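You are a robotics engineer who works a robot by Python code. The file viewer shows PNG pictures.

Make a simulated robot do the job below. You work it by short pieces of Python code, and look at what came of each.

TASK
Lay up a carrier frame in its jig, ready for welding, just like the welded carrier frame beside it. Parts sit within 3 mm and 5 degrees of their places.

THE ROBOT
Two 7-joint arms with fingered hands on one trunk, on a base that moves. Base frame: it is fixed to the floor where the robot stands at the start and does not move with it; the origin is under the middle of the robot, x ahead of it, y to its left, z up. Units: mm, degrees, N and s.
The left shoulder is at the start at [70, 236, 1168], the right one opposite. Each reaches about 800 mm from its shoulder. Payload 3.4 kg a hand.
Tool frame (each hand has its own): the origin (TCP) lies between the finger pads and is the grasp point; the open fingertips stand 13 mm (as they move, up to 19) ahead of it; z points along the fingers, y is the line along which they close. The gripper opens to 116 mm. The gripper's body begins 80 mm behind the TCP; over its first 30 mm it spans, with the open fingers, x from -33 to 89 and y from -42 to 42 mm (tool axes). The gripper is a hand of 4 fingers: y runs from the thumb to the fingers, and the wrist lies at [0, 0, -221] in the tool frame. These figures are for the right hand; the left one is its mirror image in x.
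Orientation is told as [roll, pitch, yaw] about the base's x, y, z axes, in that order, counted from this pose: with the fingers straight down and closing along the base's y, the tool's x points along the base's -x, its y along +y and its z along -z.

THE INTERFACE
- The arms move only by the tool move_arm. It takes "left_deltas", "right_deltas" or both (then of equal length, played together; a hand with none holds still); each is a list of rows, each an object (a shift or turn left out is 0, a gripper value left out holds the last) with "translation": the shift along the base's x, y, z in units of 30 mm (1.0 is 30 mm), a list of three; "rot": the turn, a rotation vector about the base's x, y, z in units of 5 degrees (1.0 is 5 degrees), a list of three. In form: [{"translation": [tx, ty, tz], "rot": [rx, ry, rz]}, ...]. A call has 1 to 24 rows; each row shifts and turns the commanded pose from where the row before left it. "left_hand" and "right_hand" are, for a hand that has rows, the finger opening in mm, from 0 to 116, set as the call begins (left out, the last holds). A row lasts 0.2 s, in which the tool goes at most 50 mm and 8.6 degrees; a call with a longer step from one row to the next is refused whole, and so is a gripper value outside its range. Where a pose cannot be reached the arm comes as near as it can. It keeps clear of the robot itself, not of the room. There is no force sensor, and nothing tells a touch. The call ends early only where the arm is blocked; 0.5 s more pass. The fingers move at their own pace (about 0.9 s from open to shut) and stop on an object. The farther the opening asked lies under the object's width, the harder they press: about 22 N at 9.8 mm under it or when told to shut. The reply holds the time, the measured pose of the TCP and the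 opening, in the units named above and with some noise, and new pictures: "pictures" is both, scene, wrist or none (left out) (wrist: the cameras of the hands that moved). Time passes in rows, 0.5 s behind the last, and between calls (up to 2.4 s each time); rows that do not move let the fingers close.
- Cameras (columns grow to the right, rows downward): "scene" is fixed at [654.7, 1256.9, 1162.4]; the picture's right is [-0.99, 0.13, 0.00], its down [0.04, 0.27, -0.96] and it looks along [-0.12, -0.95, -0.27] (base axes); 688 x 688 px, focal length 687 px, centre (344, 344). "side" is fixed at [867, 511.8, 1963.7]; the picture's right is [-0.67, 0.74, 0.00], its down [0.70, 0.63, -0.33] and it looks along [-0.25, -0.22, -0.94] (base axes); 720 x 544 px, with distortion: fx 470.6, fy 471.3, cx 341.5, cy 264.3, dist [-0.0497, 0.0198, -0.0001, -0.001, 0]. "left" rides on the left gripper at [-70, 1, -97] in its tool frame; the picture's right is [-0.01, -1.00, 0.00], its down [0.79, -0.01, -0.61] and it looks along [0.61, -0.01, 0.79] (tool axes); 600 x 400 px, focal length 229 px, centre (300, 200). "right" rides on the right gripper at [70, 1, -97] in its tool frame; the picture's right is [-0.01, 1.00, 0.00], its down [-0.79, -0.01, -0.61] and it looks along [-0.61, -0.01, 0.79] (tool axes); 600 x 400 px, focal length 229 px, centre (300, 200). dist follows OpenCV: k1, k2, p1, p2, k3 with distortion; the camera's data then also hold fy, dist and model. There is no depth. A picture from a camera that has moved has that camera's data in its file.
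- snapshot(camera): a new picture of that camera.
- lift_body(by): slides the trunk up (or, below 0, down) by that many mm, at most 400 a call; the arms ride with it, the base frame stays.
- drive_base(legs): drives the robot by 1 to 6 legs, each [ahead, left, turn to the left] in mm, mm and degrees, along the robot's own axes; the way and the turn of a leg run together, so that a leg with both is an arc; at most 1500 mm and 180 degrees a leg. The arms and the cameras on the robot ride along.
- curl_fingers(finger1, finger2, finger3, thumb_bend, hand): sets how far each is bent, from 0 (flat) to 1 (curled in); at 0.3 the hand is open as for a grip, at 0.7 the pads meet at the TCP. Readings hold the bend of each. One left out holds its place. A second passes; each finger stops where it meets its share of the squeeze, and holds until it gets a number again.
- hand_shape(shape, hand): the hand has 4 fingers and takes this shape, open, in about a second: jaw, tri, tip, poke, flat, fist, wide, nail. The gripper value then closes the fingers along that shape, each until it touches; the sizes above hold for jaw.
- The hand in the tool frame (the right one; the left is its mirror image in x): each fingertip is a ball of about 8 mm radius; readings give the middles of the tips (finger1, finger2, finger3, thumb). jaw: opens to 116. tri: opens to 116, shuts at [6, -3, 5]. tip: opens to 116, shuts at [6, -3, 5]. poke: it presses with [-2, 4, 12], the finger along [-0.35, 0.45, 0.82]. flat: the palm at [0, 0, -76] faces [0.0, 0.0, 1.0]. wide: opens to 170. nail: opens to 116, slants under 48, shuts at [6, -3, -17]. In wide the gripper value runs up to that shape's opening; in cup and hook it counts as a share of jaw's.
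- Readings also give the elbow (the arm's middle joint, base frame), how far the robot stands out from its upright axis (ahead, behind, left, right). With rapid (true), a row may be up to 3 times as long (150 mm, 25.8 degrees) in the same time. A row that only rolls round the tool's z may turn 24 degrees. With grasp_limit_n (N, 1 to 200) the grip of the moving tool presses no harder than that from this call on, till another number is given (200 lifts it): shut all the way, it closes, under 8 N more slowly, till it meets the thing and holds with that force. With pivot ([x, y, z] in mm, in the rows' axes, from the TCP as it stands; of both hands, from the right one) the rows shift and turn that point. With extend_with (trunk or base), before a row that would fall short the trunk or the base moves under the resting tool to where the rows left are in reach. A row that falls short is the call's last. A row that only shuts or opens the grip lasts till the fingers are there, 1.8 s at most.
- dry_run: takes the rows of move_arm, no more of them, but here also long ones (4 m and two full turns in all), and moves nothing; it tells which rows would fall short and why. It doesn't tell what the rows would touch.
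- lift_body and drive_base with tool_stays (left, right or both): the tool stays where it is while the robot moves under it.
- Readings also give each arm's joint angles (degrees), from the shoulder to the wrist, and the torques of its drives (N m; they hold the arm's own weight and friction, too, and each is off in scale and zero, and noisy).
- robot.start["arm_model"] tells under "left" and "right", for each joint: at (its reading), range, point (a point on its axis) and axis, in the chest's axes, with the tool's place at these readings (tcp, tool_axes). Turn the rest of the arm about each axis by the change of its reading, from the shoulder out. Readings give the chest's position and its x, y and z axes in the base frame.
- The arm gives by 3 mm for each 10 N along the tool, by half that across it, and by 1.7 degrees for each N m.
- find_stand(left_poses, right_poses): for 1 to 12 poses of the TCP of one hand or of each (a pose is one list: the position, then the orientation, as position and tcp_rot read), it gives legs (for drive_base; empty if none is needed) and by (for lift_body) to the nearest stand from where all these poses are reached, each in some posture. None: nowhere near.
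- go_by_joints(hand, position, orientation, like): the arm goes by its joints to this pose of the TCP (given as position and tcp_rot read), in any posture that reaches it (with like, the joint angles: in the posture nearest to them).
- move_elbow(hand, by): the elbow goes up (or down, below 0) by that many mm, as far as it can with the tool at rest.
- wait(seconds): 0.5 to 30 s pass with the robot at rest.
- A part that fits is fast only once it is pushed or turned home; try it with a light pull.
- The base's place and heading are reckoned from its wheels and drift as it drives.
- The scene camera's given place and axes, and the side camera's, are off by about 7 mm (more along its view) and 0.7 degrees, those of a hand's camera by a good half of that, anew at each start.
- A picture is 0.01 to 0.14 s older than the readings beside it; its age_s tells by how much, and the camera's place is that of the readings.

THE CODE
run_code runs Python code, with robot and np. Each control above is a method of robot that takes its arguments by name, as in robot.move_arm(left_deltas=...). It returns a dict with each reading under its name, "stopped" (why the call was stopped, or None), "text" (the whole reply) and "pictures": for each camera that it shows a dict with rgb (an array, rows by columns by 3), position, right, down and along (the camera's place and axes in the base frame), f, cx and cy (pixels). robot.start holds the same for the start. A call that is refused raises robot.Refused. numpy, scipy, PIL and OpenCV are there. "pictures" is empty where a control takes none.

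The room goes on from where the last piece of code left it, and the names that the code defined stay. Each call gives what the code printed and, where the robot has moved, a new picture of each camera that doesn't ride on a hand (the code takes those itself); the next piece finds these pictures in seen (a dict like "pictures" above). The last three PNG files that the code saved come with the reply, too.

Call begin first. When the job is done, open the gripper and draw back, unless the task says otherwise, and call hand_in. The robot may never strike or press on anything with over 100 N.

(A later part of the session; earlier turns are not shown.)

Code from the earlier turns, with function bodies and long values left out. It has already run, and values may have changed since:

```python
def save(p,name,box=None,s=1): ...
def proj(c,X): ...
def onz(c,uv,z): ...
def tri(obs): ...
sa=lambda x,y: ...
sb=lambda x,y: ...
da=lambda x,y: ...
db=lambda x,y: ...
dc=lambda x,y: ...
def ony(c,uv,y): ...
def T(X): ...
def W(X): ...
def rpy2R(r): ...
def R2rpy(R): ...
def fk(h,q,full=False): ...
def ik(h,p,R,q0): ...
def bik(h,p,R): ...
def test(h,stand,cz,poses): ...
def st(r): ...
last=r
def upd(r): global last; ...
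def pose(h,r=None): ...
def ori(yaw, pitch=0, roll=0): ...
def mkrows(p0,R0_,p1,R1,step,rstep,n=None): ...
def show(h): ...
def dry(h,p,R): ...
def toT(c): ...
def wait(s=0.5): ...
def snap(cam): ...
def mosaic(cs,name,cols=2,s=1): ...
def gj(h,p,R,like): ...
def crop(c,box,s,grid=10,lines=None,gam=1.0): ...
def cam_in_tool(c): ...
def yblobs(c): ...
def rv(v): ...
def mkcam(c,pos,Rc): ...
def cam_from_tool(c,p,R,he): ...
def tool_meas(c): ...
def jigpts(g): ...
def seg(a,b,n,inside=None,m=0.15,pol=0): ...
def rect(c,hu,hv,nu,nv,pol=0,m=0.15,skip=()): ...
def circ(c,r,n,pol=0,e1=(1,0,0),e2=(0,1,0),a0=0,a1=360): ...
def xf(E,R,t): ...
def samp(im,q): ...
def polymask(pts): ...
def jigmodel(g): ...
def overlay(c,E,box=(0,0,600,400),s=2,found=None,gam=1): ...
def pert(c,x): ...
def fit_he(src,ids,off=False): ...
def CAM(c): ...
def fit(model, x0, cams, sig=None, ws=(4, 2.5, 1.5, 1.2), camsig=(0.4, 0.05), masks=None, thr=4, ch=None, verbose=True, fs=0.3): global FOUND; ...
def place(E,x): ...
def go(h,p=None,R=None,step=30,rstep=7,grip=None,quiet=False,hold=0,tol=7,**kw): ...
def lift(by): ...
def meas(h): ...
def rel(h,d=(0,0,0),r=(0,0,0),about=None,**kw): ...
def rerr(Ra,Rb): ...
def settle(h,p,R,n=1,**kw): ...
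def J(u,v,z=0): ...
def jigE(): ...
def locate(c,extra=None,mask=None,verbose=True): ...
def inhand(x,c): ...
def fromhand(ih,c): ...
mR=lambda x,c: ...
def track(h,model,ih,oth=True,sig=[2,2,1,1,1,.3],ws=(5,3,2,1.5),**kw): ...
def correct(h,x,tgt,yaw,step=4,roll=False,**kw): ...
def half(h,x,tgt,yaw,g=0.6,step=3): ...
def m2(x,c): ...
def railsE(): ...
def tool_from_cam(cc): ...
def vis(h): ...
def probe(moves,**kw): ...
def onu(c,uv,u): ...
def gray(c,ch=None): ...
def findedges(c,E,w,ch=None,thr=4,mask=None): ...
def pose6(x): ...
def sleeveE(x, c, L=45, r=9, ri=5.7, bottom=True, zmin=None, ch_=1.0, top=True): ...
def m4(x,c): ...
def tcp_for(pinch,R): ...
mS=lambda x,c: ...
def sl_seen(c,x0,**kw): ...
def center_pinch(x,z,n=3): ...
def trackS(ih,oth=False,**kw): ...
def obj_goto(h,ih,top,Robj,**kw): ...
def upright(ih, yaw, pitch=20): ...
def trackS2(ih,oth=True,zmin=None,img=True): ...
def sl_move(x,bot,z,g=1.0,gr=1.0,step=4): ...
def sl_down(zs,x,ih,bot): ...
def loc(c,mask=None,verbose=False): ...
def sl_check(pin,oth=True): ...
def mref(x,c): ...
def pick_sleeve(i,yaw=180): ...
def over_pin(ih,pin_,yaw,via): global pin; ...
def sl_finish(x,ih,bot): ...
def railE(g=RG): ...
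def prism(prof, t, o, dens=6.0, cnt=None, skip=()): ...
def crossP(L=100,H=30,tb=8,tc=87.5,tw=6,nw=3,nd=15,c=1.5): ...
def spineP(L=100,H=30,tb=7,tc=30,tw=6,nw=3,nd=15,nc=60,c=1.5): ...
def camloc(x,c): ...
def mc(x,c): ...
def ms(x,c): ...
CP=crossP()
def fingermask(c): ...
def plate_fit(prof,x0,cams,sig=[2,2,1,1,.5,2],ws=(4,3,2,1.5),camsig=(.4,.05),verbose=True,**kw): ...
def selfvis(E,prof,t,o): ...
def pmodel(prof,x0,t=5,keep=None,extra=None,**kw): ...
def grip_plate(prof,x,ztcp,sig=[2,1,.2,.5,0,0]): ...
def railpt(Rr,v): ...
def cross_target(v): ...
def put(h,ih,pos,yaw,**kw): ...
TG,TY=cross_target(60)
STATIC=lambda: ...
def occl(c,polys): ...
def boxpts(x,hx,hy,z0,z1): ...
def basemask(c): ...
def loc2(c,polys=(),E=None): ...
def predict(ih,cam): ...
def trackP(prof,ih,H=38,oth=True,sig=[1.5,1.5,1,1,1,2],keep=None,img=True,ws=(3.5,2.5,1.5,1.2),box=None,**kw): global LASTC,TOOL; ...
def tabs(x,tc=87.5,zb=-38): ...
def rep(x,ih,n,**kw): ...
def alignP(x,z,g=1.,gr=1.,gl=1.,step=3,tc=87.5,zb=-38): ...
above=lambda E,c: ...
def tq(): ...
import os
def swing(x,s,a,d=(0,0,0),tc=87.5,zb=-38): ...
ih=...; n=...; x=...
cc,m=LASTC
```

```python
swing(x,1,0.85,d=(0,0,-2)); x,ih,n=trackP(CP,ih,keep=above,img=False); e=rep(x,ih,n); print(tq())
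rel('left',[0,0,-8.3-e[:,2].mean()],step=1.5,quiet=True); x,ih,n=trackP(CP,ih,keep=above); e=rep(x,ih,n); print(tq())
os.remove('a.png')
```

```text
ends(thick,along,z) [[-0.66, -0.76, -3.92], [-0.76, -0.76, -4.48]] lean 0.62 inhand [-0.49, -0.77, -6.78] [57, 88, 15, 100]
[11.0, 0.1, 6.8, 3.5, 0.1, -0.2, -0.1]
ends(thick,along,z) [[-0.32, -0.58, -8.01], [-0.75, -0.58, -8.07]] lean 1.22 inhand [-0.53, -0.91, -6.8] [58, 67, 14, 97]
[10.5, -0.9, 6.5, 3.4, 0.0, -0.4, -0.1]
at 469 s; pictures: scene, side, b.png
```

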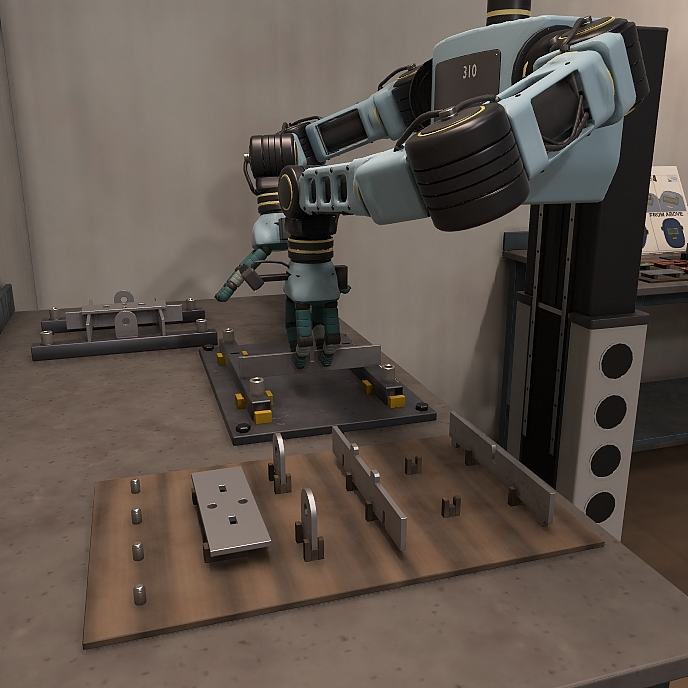

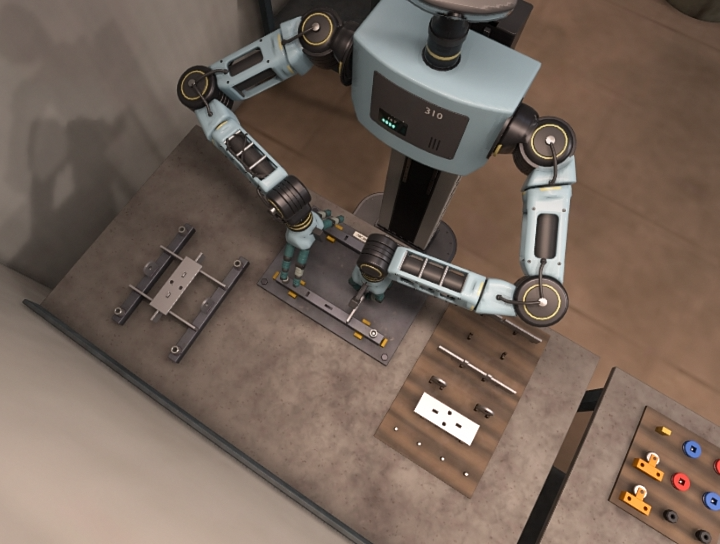

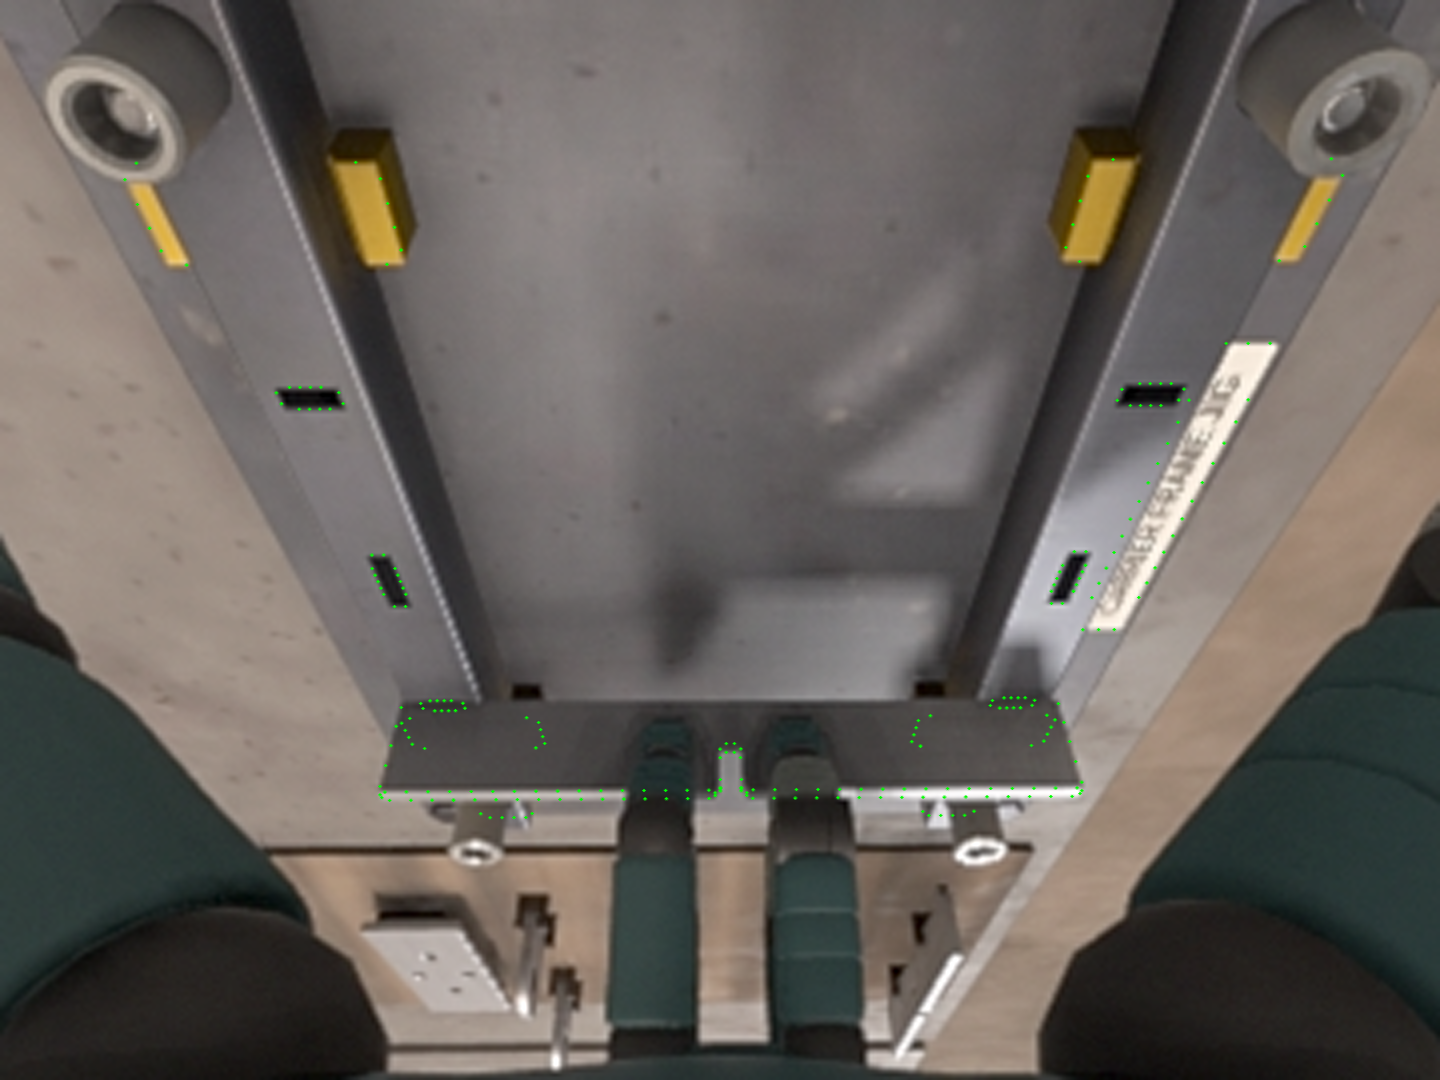

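```python
go('left',grip=9,hold=3,quiet=True); go('left',grip=26,hold=3,quiet=True)
rel('left',[0,0,25],step=5,quiet=True); rel('left',[0,0,35],step=12)
c=snap('left'); poly=[boxpts([*TG,TY,0,0],2.5,100,0,-30)]
cams=[loc2(c,poly),loc2(snap('right'),poly)]
go('left',[623,360,950],ori(90,5)); cams.append(loc2(snap('left'),poly))
x,cc,m=plate_fit(CP,[*TG,TY,0,0],cams,sig=[1,1,1,.5,.5,2],camsig=(.15,.02),keep=lambda E,c:E[:,2]>855); print(tabs(x),[k['nloc'] for k in cams])
XL=x.copy()
mosaic([overlay(k,np.vstack([m(x,k),STATIC()]),(100,0,500,300),3,gam=.75) for k in (cc[0],cc[2])],'a.png',cols=1)
```

```text
left p [623.  248.7 938. ] rpy [-1.   0.1 -0.5] err [-0.3 -1.  -1.2] [-0.   0.2 -0.1] grip 25.1 q [72, 35, -86, 119, -106, 90, -7] stop None
left p [622.5 359.7 947.6] rpy [-0.1  5.1 89.8] err [-0.5 -0.3 -2.4] [-0.1 -0.1 -0.2] grip 25.1 q [65, 62, -77, 129, -103, 86, 66] stop None
n [62, 85, 64] med 0.16 x [623.77, 247.99, 885.47, -90.65, 0.03, 0.7] sd [0.15, 0.14, 0.17, 0.06, 0.09, 0.56]
[[-0.  -0.6 -8.5]
 [ 0.1 -0.6 -8.4]] [40, 96, 67]
at 477 s; pictures: scene, side, a.png
```

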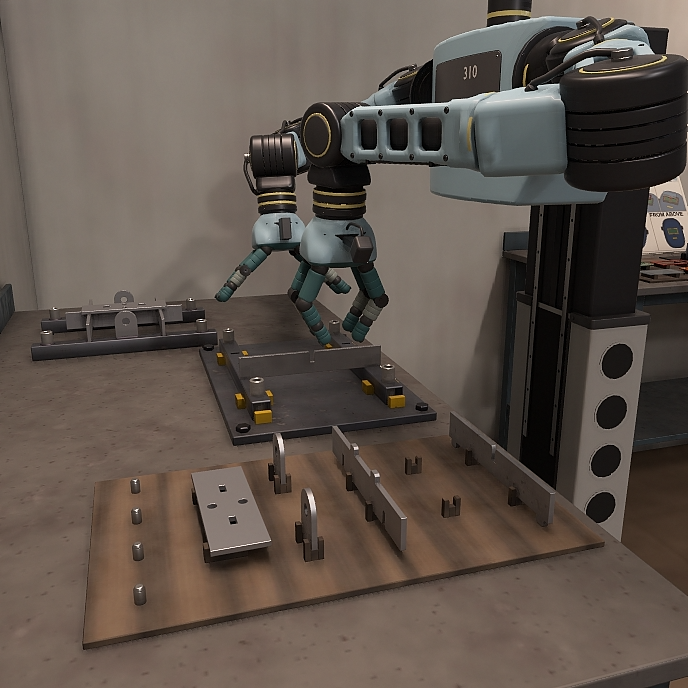

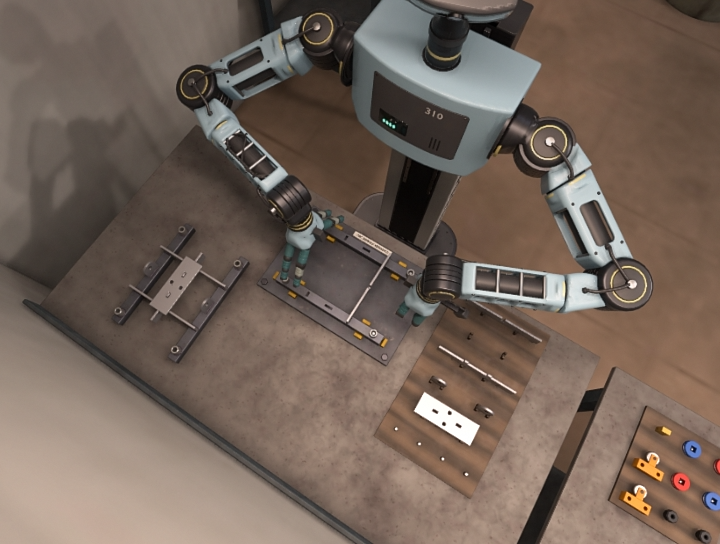

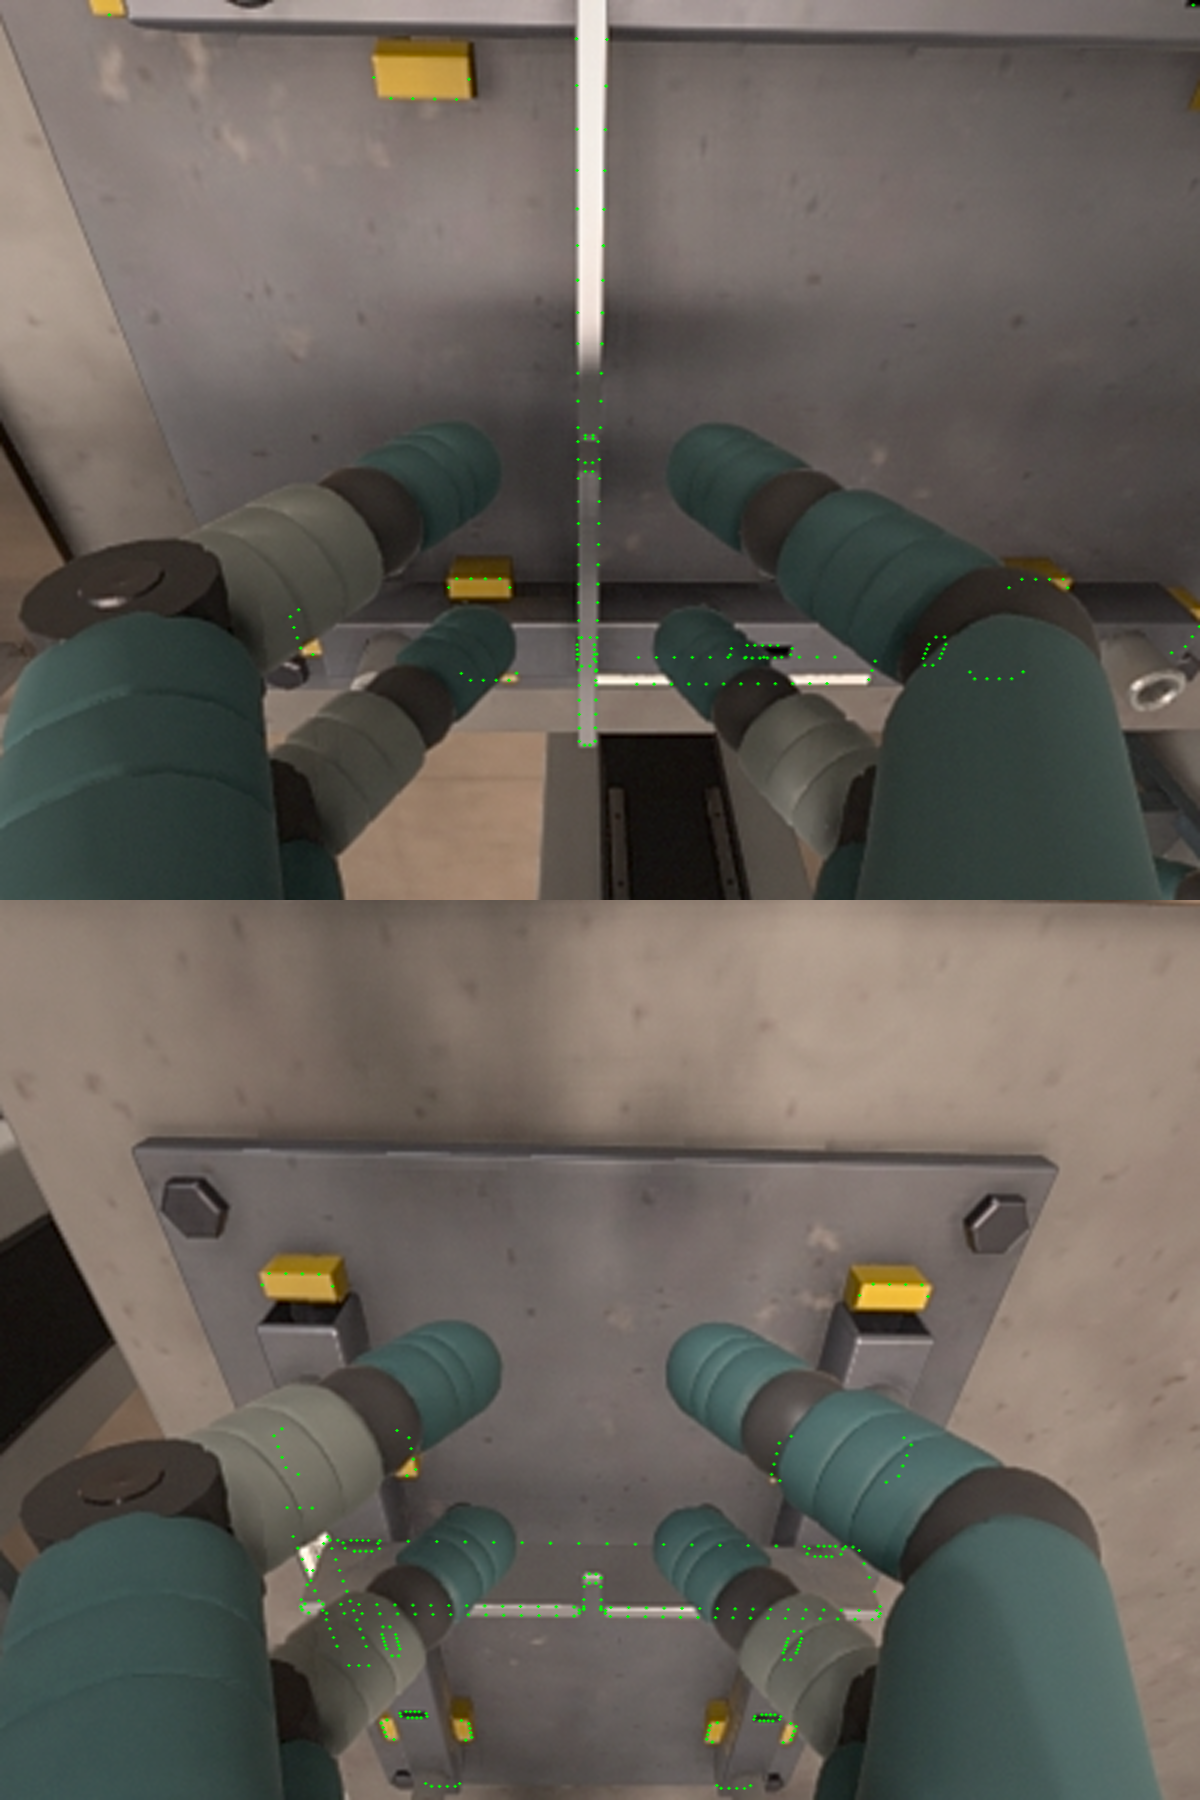

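```python
PLACED=[boxpts(XL,2.5,100,0,-30)]
go('right',[623,-25,930],ori(90,-12))
go('left',[600,560,930],ori(89.4))
go('left',[516.4,560.1,900],ori(89.4),step=15); wait(0.5)
c=snap('left'); x,cc,m=plate_fit(CP,[516.4,560.1,864.1,-0.6,0,0],[CAM(c)],sig=[2,1,.2,.5,0,0])
x,ih,cc,m=grip_plate(CP,x,858.5)
a=overlay(cc[0],m(x,cc[0]),(200,0,400,340),3)
rel('left',[0,0,10],step=3,quiet=True); rel('left',[0,0,30],step=6)
c=snap('left'); x,cc,m=plate_fit(CP,fromhand(ih,c),[CAM(c)],sig=[2,1,1,.5,1,0]); ih=inhand(x,c); print(ih[0],last['left_grip_width'])
mosaic([a,overlay(cc[0],m(x,cc[0]),(200,0,400,340),3)],'a.png')
```

```text
right p [623.6 -27.9 928.1] rpy [ -0.2 -12.1  89.9] err [ 0.6 -2.9 -1.9] [ 0.1 -0.2 -0.1] grip 170.1 q [62, 72, -78, 128, 81, -74, -126] stop None
left p [599.2 560.3 928.3] rpy [ 0.3  0.  89.2] err [-0.8  0.3 -1.7] [ 0.   0.3 -0.2] grip 25.1 q [58, 95, -76, 126, -98, 74, 32] stop None
left p [514.2 557.4 897.8] rpy [ 0.2  0.  89.2] err [-2.2 -2.7 -2.2] [ 0.   0.2 -0.2] grip 25.1 q [54, 109, -85, 139, -106, 62, 34] stop None
n [68] med 0.16 x [516.05, 560.35, 864.07, -0.57, 0.0, 0.0] sd [0.41, 0.45, 0.19, 0.08, 0.0, 0.0]
err [-0.43, 0.3, 13.24] [-0.28, -0.18, 0.28]
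err [0.42, -0.18, -0.26] [-0.32, -0.1, 0.27]
0.6 [[-18.4, 9.1, 3.6], [18.6, 8.4, 3.5], [19.1, -5.7, 4.0], [-18.5, -5.9, 3.5]]
n [53] med 0.14 x [515.78, 559.92, 864.05, -0.41, -0.22, 0.0] sd [0.41, 0.54, 0.45, 0.07, 0.23, 0.0]
inhand [ 0.1  0.8 -7.5]
left p [516.6 560.8 898.6] rpy [-0.2  0.3 89.7] err [-1.8 -0.9 -1.2] [-0.3  0.1  0.1] grip 0.7 q [52, 110, -84, 139, -105, 61, 34] stop None
n [55] med 0.20 x [515.9, 560.35, 905.25, -0.24, -0.16, -0.04] sd [0.41, 0.66, 0.77, 0.07, 0.31, 0.0]
[ 0.4  1.  -7.2] 0.7
at 493 s; pictures: scene, side, a.png
```

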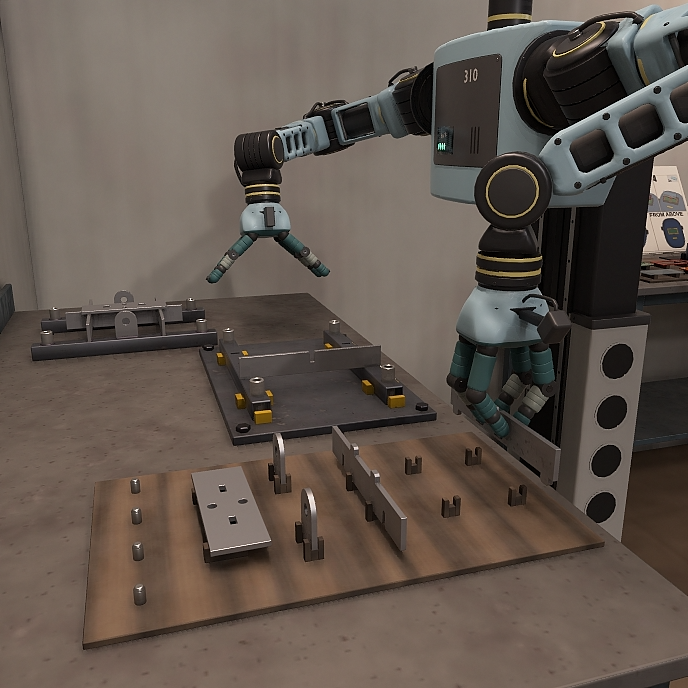

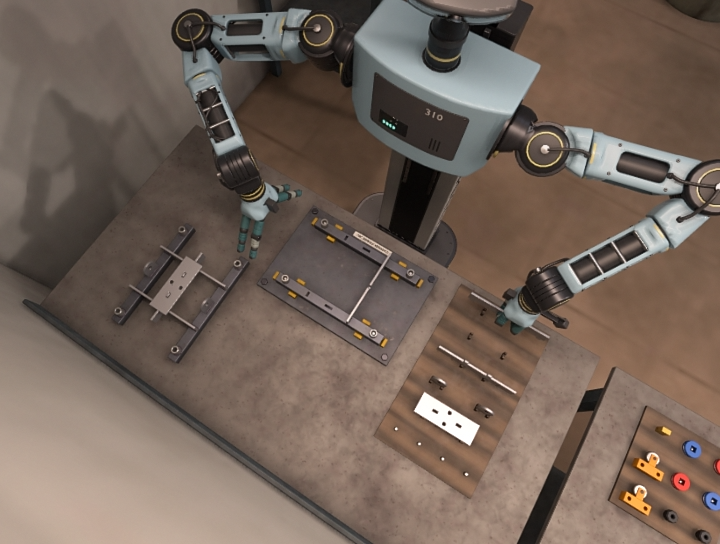

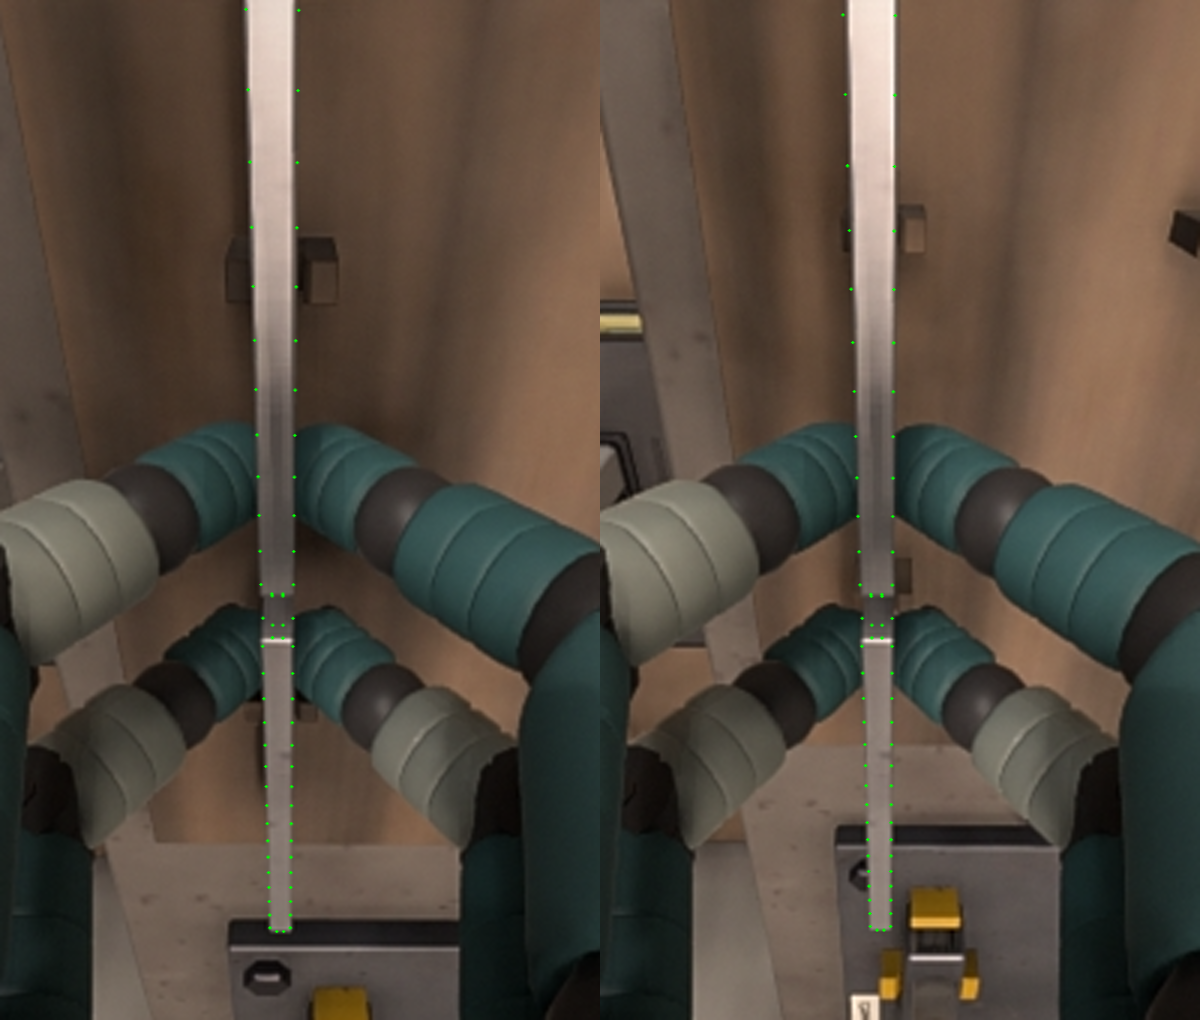

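```python
TG,TY=cross_target(-60); print(TG,TY)
rel('left',[25,0,25],step=10,quiet=True)
put('left',ih,[590,540,955],-0.6,step=15)
put('left',ih,[640,400,960],-45,step=20,rstep=5)
put('left',ih,[630,280,960],TY,step=20,rstep=5)
put('left',ih,TG+[0,0,70],TY,step=20,rstep=5)
put('left',ih,TG+[0,0,20],TY,step=8); wait(0.5)
x,ih,n=trackP(CP,ih,ws=(5,3.5,2.5,1.5,1.2)); e=rep(x,ih,n)
alignP(x,6); x,ih,n=trackP(CP,ih); e=rep(x,ih,n)
alignP(x,3,g=.7,gr=.8,gl=.5); x,ih,n=trackP(CP,ih); e=rep(x,ih,n)
```

```text
[623.1 128.5 885.9] -90.61225567256606
left p [592.2 540.7 945.5] rpy [ 0.   0.3 89.2] err [ 1.2  0.3 -2.3] [-0.1  0.1 -0.2] grip 0.8 q [58, 96, -72, 131, -97, 77, 36] stop None
left p [640.6 398.6 952.8] rpy [-0.1  0.7 45. ] err [-0.4 -1.  -0. ] [-0.4  0.4  0. ] grip 0.7 q [67, 64, -77, 126, -102, 90, 16] stop None
left p [629.3 278.  951.5] rpy [-0.2  0.5 -0.5] err [-1.1 -1.  -1.3] [-0.1  0.3  0.2] grip 0.7 q [70, 40, -81, 121, -104, 94, -11] stop None
left p [621.7 125.8 948.3] rpy [ 0.3  0.4 -0.6] err [-1.8 -1.7 -0.4] [0.4 0.2 0.1] grip 0.6 q [72, 8, -85, 100, -107, 96, -1] stop None
left p [621.7 125.7 897.6] rpy [ 0.2  0.4 -0.6] err [-1.8 -1.8 -1.1] [0.3 0.2 0.1] grip 0.6 q [68, 8, -89, 97, -111, 90, -2] stop None
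ends(thick,along,z) [[-0.97, -0.97, 11.85], [2.27, -1.0, 12.0]] lean 1.83 inhand [-0.09, 0.5, -7.76] [60, 106, 14, 61]
ends(thick,along,z) [[-1.13, -0.22, 5.65], [-0.28, -0.22, 6.09]] lean 0.35 inhand [0.12, 0.47, -7.57] [60, 99, 15, 60]
ends(thick,along,z) [[-0.62, 0.33, 3.08], [0.33, 0.33, 3.67]] lean 0.44 inhand [0.06, 0.5, -7.48] [60, 100, 12, 58]
at 507 s; pictures: scene, side, a.png, b.png
```

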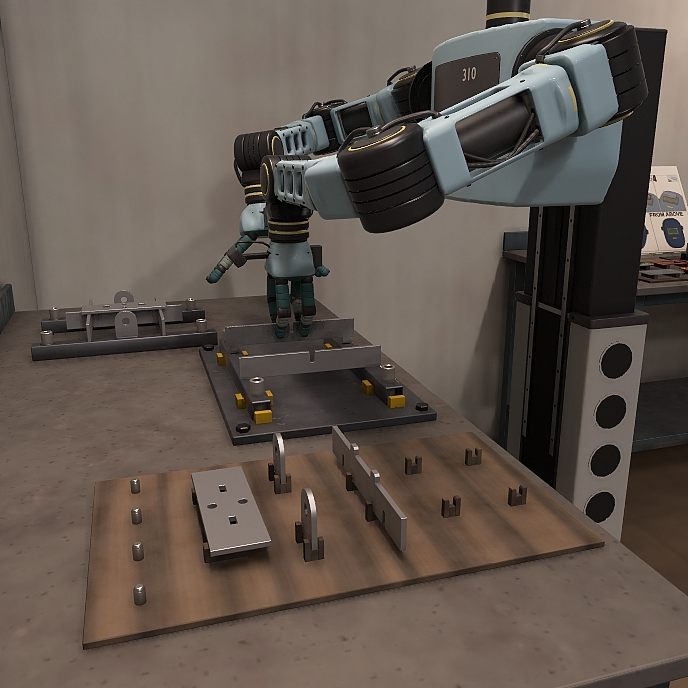

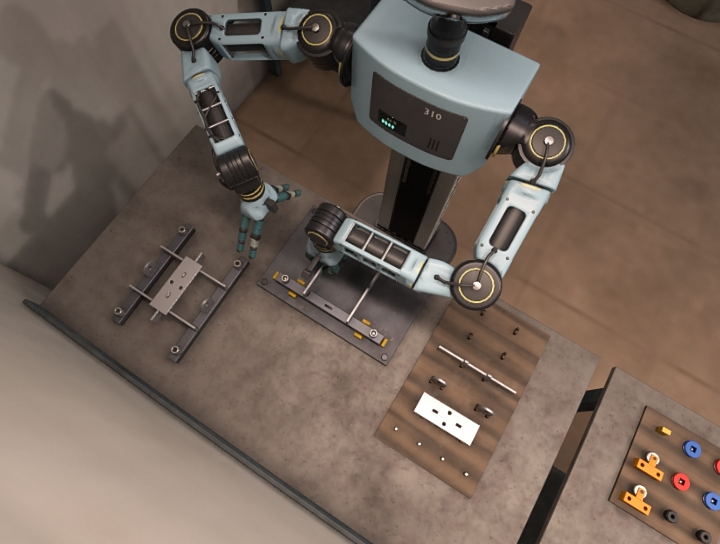

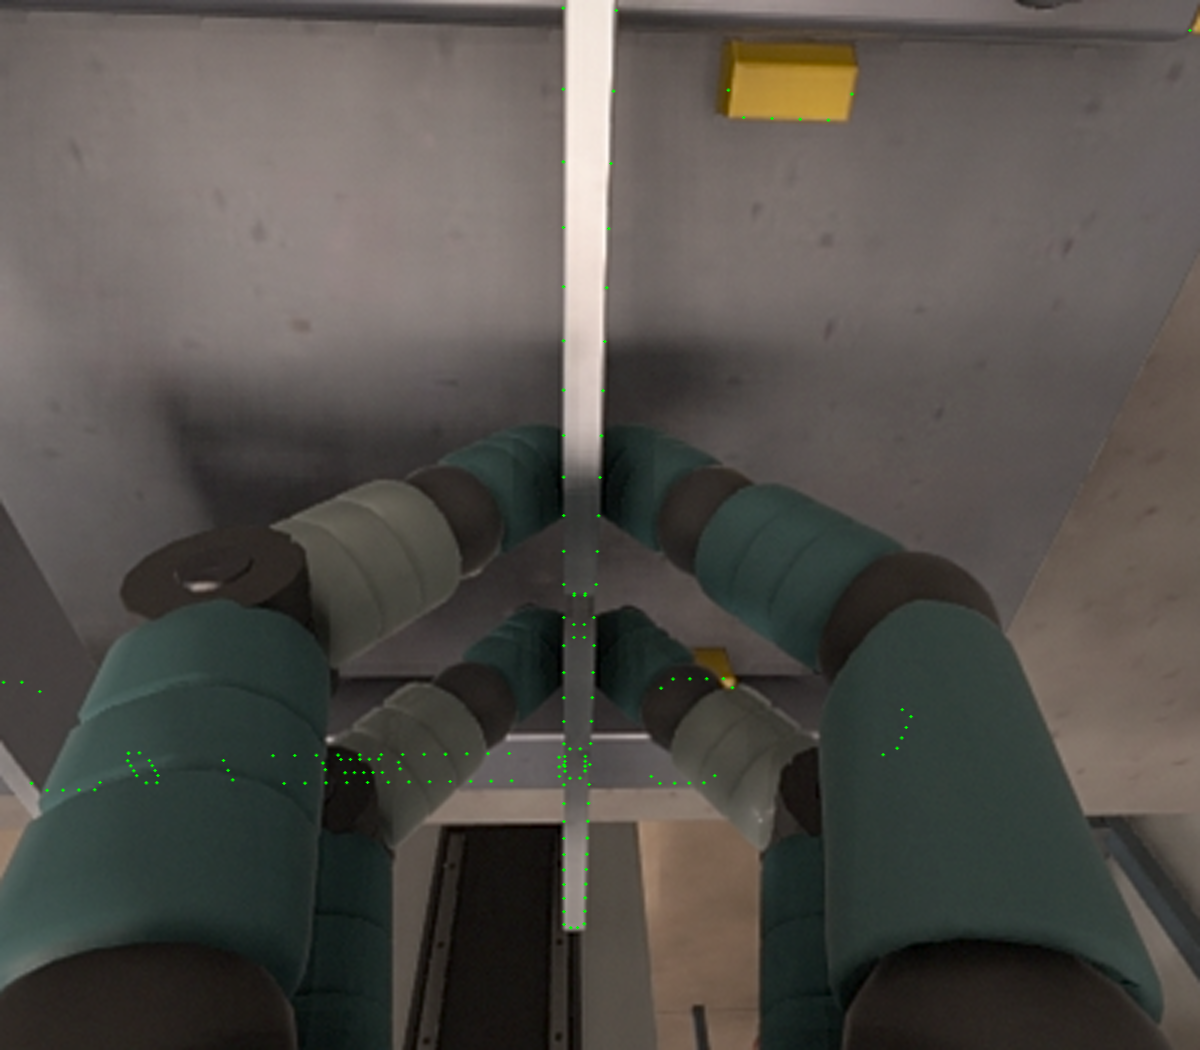

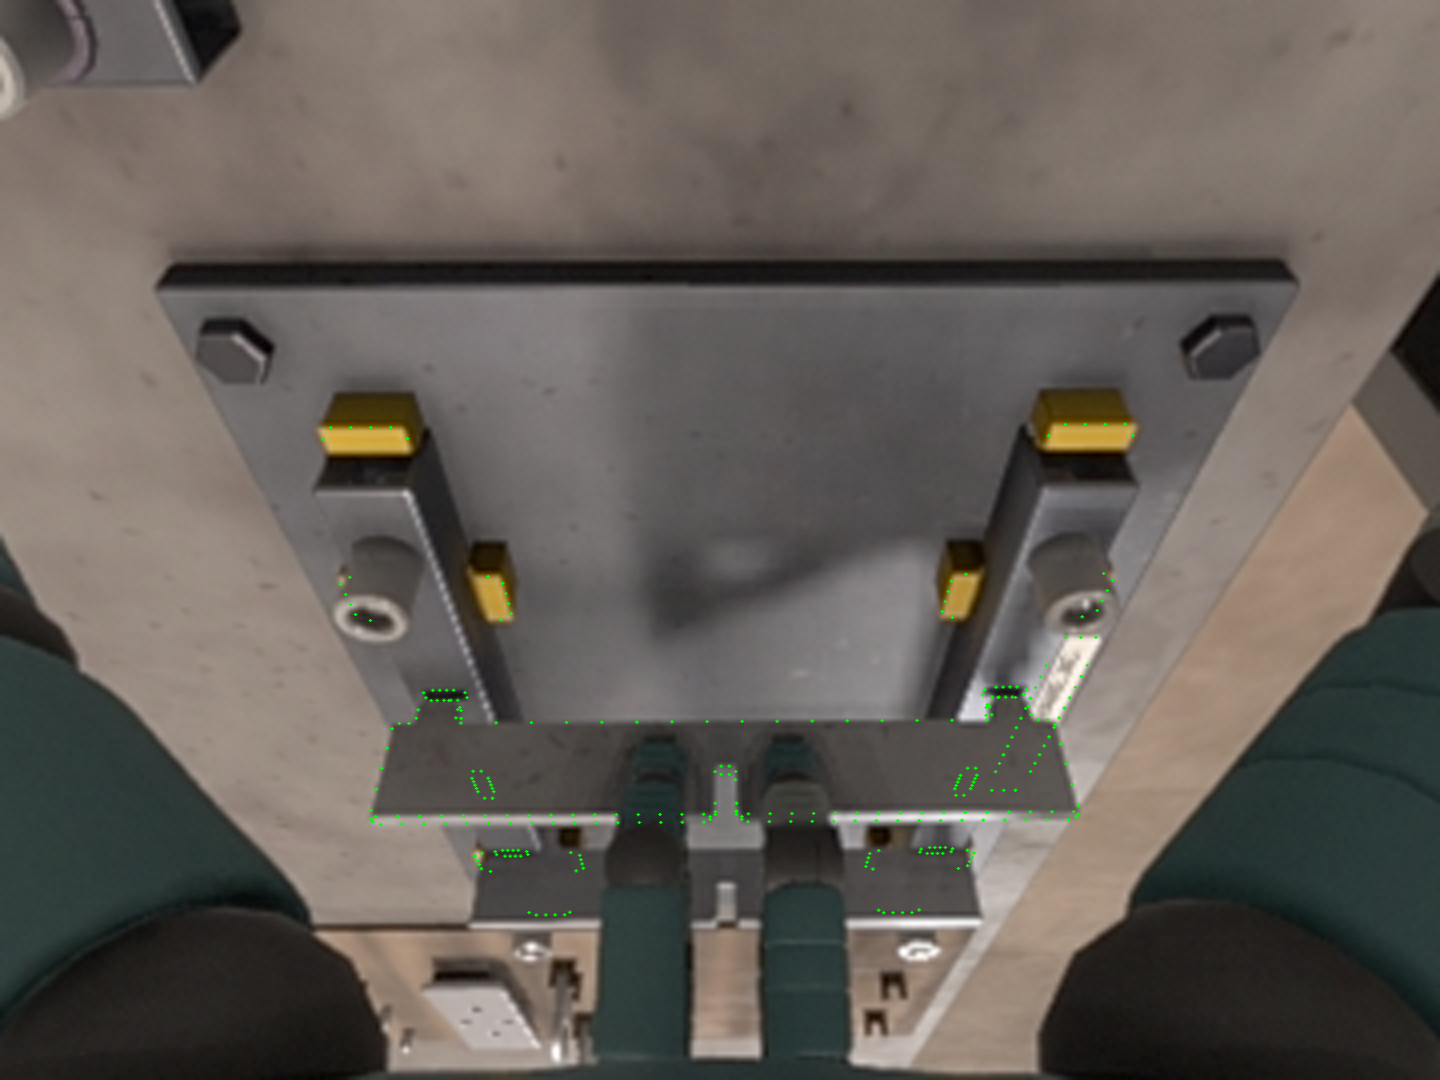

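```python
def tabimg():
    cc,m=LASTC; k=cc[1]; ims=[]
    for s in(1,-1):
        q=proj(k,TG+rv([0,0,TY])@[0,s*87.5,-24])[0].astype(int); ims.append(crop(k,(q[0]-30,q[1]-30,q[0]+30,q[1]+30),10,grid=0,gam=.6))
    mosaic(ims,'a.png')
rel('left',[0,0.3,-2],[0,0,0.35],about=x[:3],quiet=True,step=1.5); x,ih,n=trackP(CP,ih,keep=above,img=False); e=rep(x,ih,n); print(tq())
rel('left',[0,0,-3.5],quiet=True,step=1.2); x,ih,n=trackP(CP,ih,keep=above,img=False); e=rep(x,ih,n); print(tq())
tabimg()
```

```text
ends(thick,along,z) [[-0.22, 0.04, 0.82], [-0.9, 0.04, 0.72]] lean 0.15 inhand [0.14, 0.5, -7.48] [60, 104, 12, 50]
[11.4, -1.0, 6.8, 3.4, -0.1, -0.1, -0.0]
ends(thick,along,z) [[0.27, -0.31, -0.37], [-0.14, -0.31, -0.31]] lean -0.56 inhand [0.21, 0.49, -7.29] [60, 99, 9, 48]
[10.1, -0.6, 5.6, 2.1, -0.1, -0.0, -0.1]
at 508 s; pictures: scene, side, a.png
```

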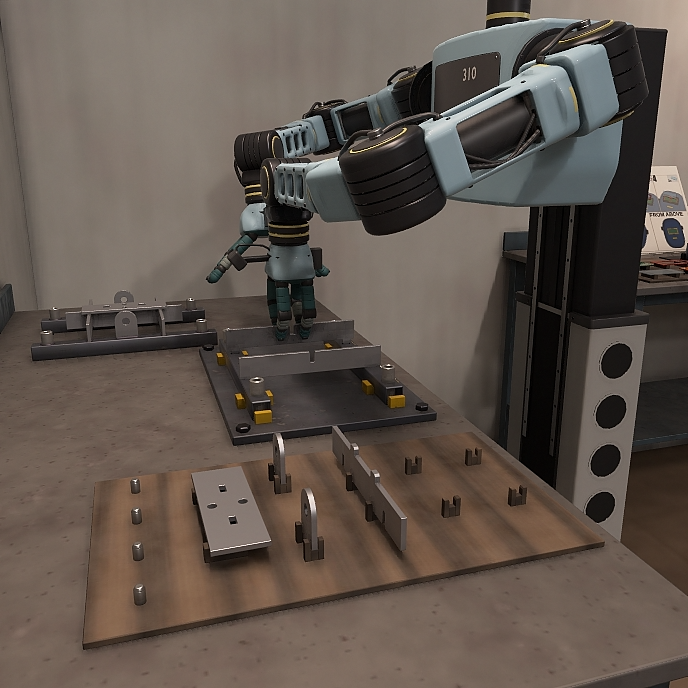

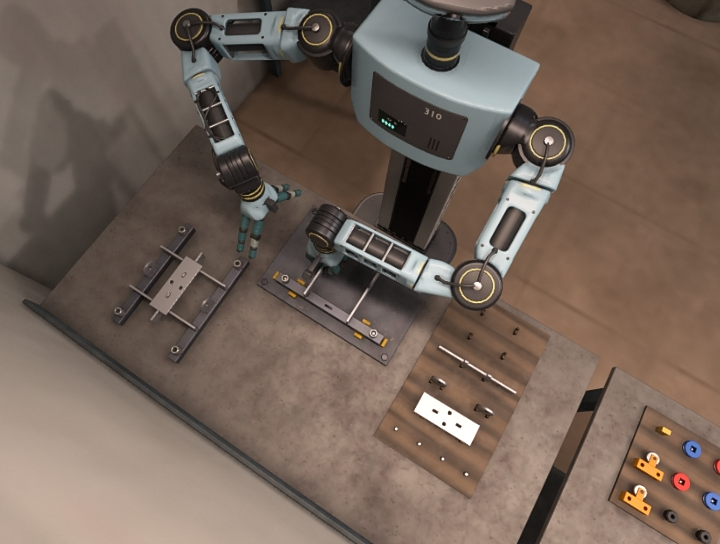

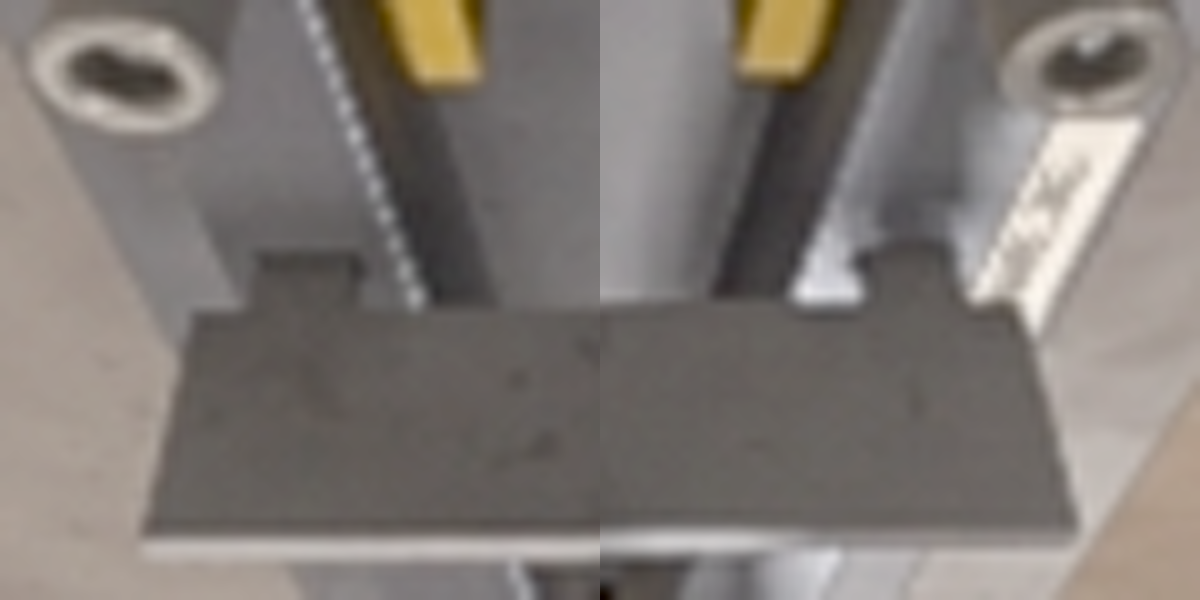

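```python
for k in range(5):
    rel('left',[0,0.6,0.8 if k==0 else 0],quiet=True,step=0.4); x,ih,n=trackP(CP,ih,keep=above,img=False); e=rep(x,ih,n); print(tq())
    if e[:,2].min()<-1.1: break
tabimg()
```

```text
ends(thick,along,z) [[0.08, -0.35, -0.41], [-0.32, -0.35, -0.37]] lean -0.37 inhand [0.29, 0.51, -7.35] [60, 100, 8, 48]
[10.3, -0.4, 5.1, 2.2, -0.2, 0.0, -0.1]
ends(thick,along,z) [[-0.59, 1.02, -1.3], [-1.17, 1.02, -1.71]] lean -0.35 inhand [0.14, 0.48, -7.6] [60, 95, 10, 43]
[12.3, -0.7, 6.7, 2.8, -0.3, 0.0, -0.0]
at 510 s; pictures: scene, side, a.png
```

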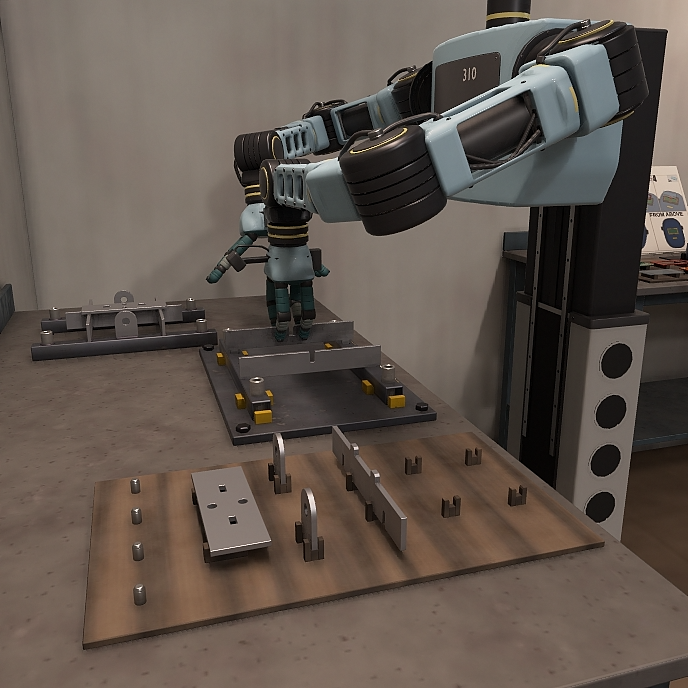

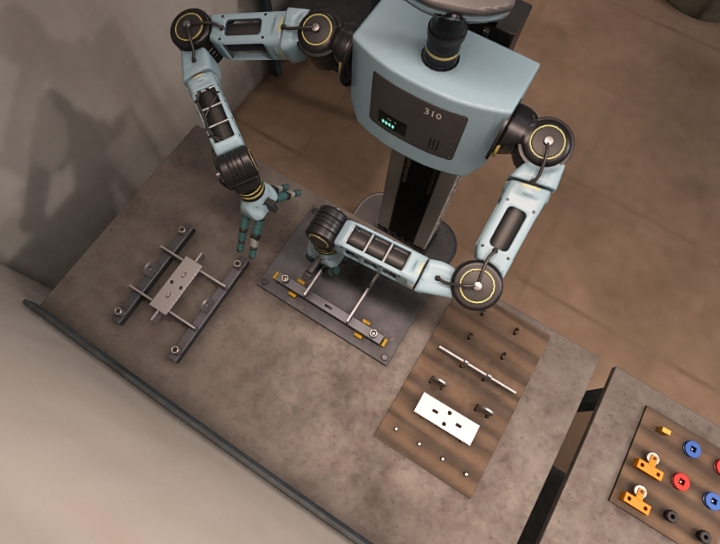

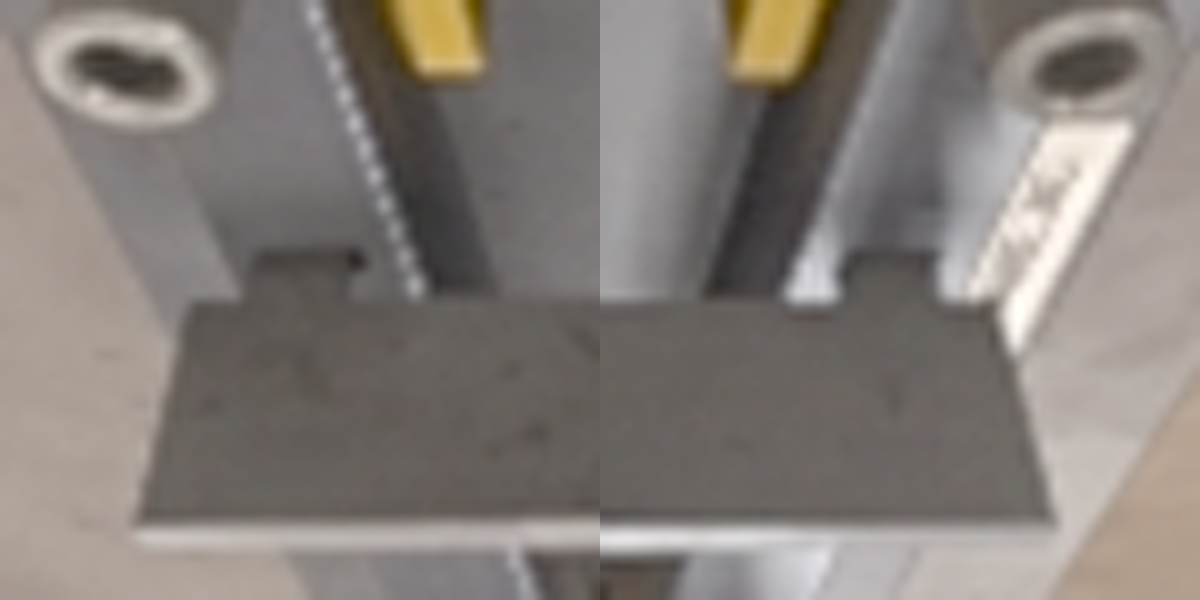

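```python
rel('left',[-0.9,0,-3],quiet=True,step=1.5); x,ih,n=trackP(CP,ih,keep=above,img=False); e=rep(x,ih,n); print(tq())
assert e[:,2].max()<-3
rel('left',[0,0,-8.6-e[:,2].mean()],step=1.5,quiet=True); x,ih,n=trackP(CP,ih,keep=above,img=False); e=rep(x,ih,n); print(tq())
assert e[:,2].max()<-7.3
go('left',grip=9,hold=3,quiet=True); go('left',grip=26,hold=3,quiet=True)
rel('left',[0,0,25],step=5,quiet=True); rel('left',[0,0,40],step=12)
upd(robot.hand_shape(shape='wide',hand='left')); wait(0.5)
poly=[boxpts([*TG,TY,0,0],2.5,100,0,-30)]
go('left',[660,190,950],ori(0,0)); cams=[loc2(snap('left'),poly)]
go('left',[623,260,940],ori(90,0)); cams.append(loc2(snap('left'),poly))
go('left',[650,420,960],ori(90,0))
go('right',[623,110,940],ori(90,0)); cams.append(loc2(snap('right'),poly))
XR,cc,m=plate_fit(CP,[*TG,TY,0,0],cams,sig=[1,1,1,.5,.5,1],camsig=(.15,.02),keep=lambda E,c:E[:,2]>855); print(TG,[k['nloc'] for k in cams])
XL,cc,m_=plate_fit(CP,XL,cams,sig=[1,1,1,.5,.5,1],camsig=(.15,.02),keep=lambda E,c:E[:,2]>855); print(cross_target(60))
for k,n in zip(cc,'abc'): save(overlay(k,np.vstack([m(XR,k),m_(XL,k)]),(80,0,520,320),3,gam=.75),n+'.png')
```

```text
ends(thick,along,z) [[-0.71, -0.24, -4.81], [-1.08, -0.24, -5.12]] lean -0.26 inhand [-0.07, 0.47, -7.64] [59, 89, 9, 37]
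[11.9, -1.1, 7.0, 2.9, 0.0, -0.1, -0.1]
ends(thick,along,z) [[-1.62, -0.2, -8.27], [-1.33, -0.2, -8.36]] lean 0.13 inhand [0.24, 0.33, -7.22] [58, 63, 9, 34]
[11.7, -1.8, 6.6, 3.0, 0.0, -0.0, -0.0]
left p [623.1 129.3 942.7] rpy [-2.2  0.5  0.7] err [-0.8 -1.  -0.9] [-0.1  0.1 -0.3] grip 26.5 q [71, 11, -85, 102, -107, 93, 0] stop None
left p [658.4 189.  949. ] rpy [ 0.   0.5 -0.2] err [-1.6 -1.  -1. ] [ 0.   0.5 -0.2] grip 167.3 q [73, 20, -84, 103, -105, 94, -8] stop None
left p [621.5 258.2 938.8] rpy [ 0.2  0.3 89.7] err [-1.5 -1.8 -1.2] [-0.3  0.2 -0.3] grip 167.3 q [63, 35, -76, 120, -111, 98, 81] stop None
left p [647.4 419.7 960.1] rpy [ 0.2  0.5 89.7] err [-2.6 -0.3  0.1] [-0.5  0.2 -0.3] grip 167.3 q [61, 66, -68, 124, -102, 92, 56] stop None
right p [626.1 108.9 939.6] rpy [-0.1 -0.2 89.9] err [ 3.1 -1.1 -0.4] [ 0.2 -0.1 -0.1] grip 170.1 q [70, 36, -83, 119, 73, -93, -98] stop None
n [83, 98, 108] med 0.17 x [623.19, 128.83, 885.58, -90.55, 0.02, 0.04] sd [0.13, 0.12, 0.16, 0.04, 0.06, 0.25]
[623.1 128.5 885.9] [97, 76, 88]
n [80, 103, 109] med 0.13 x [623.75, 248.11, 885.5, -90.6, -0.07, -0.01] sd [0.12, 0.12, 0.16, 0.04, 0.07, 0.27]
(array([624.4, 248.5, 885.9]), np.float64(-90.61225859767265))
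at 527 s; pictures: scene, side, a.png, b.png, c.png
```

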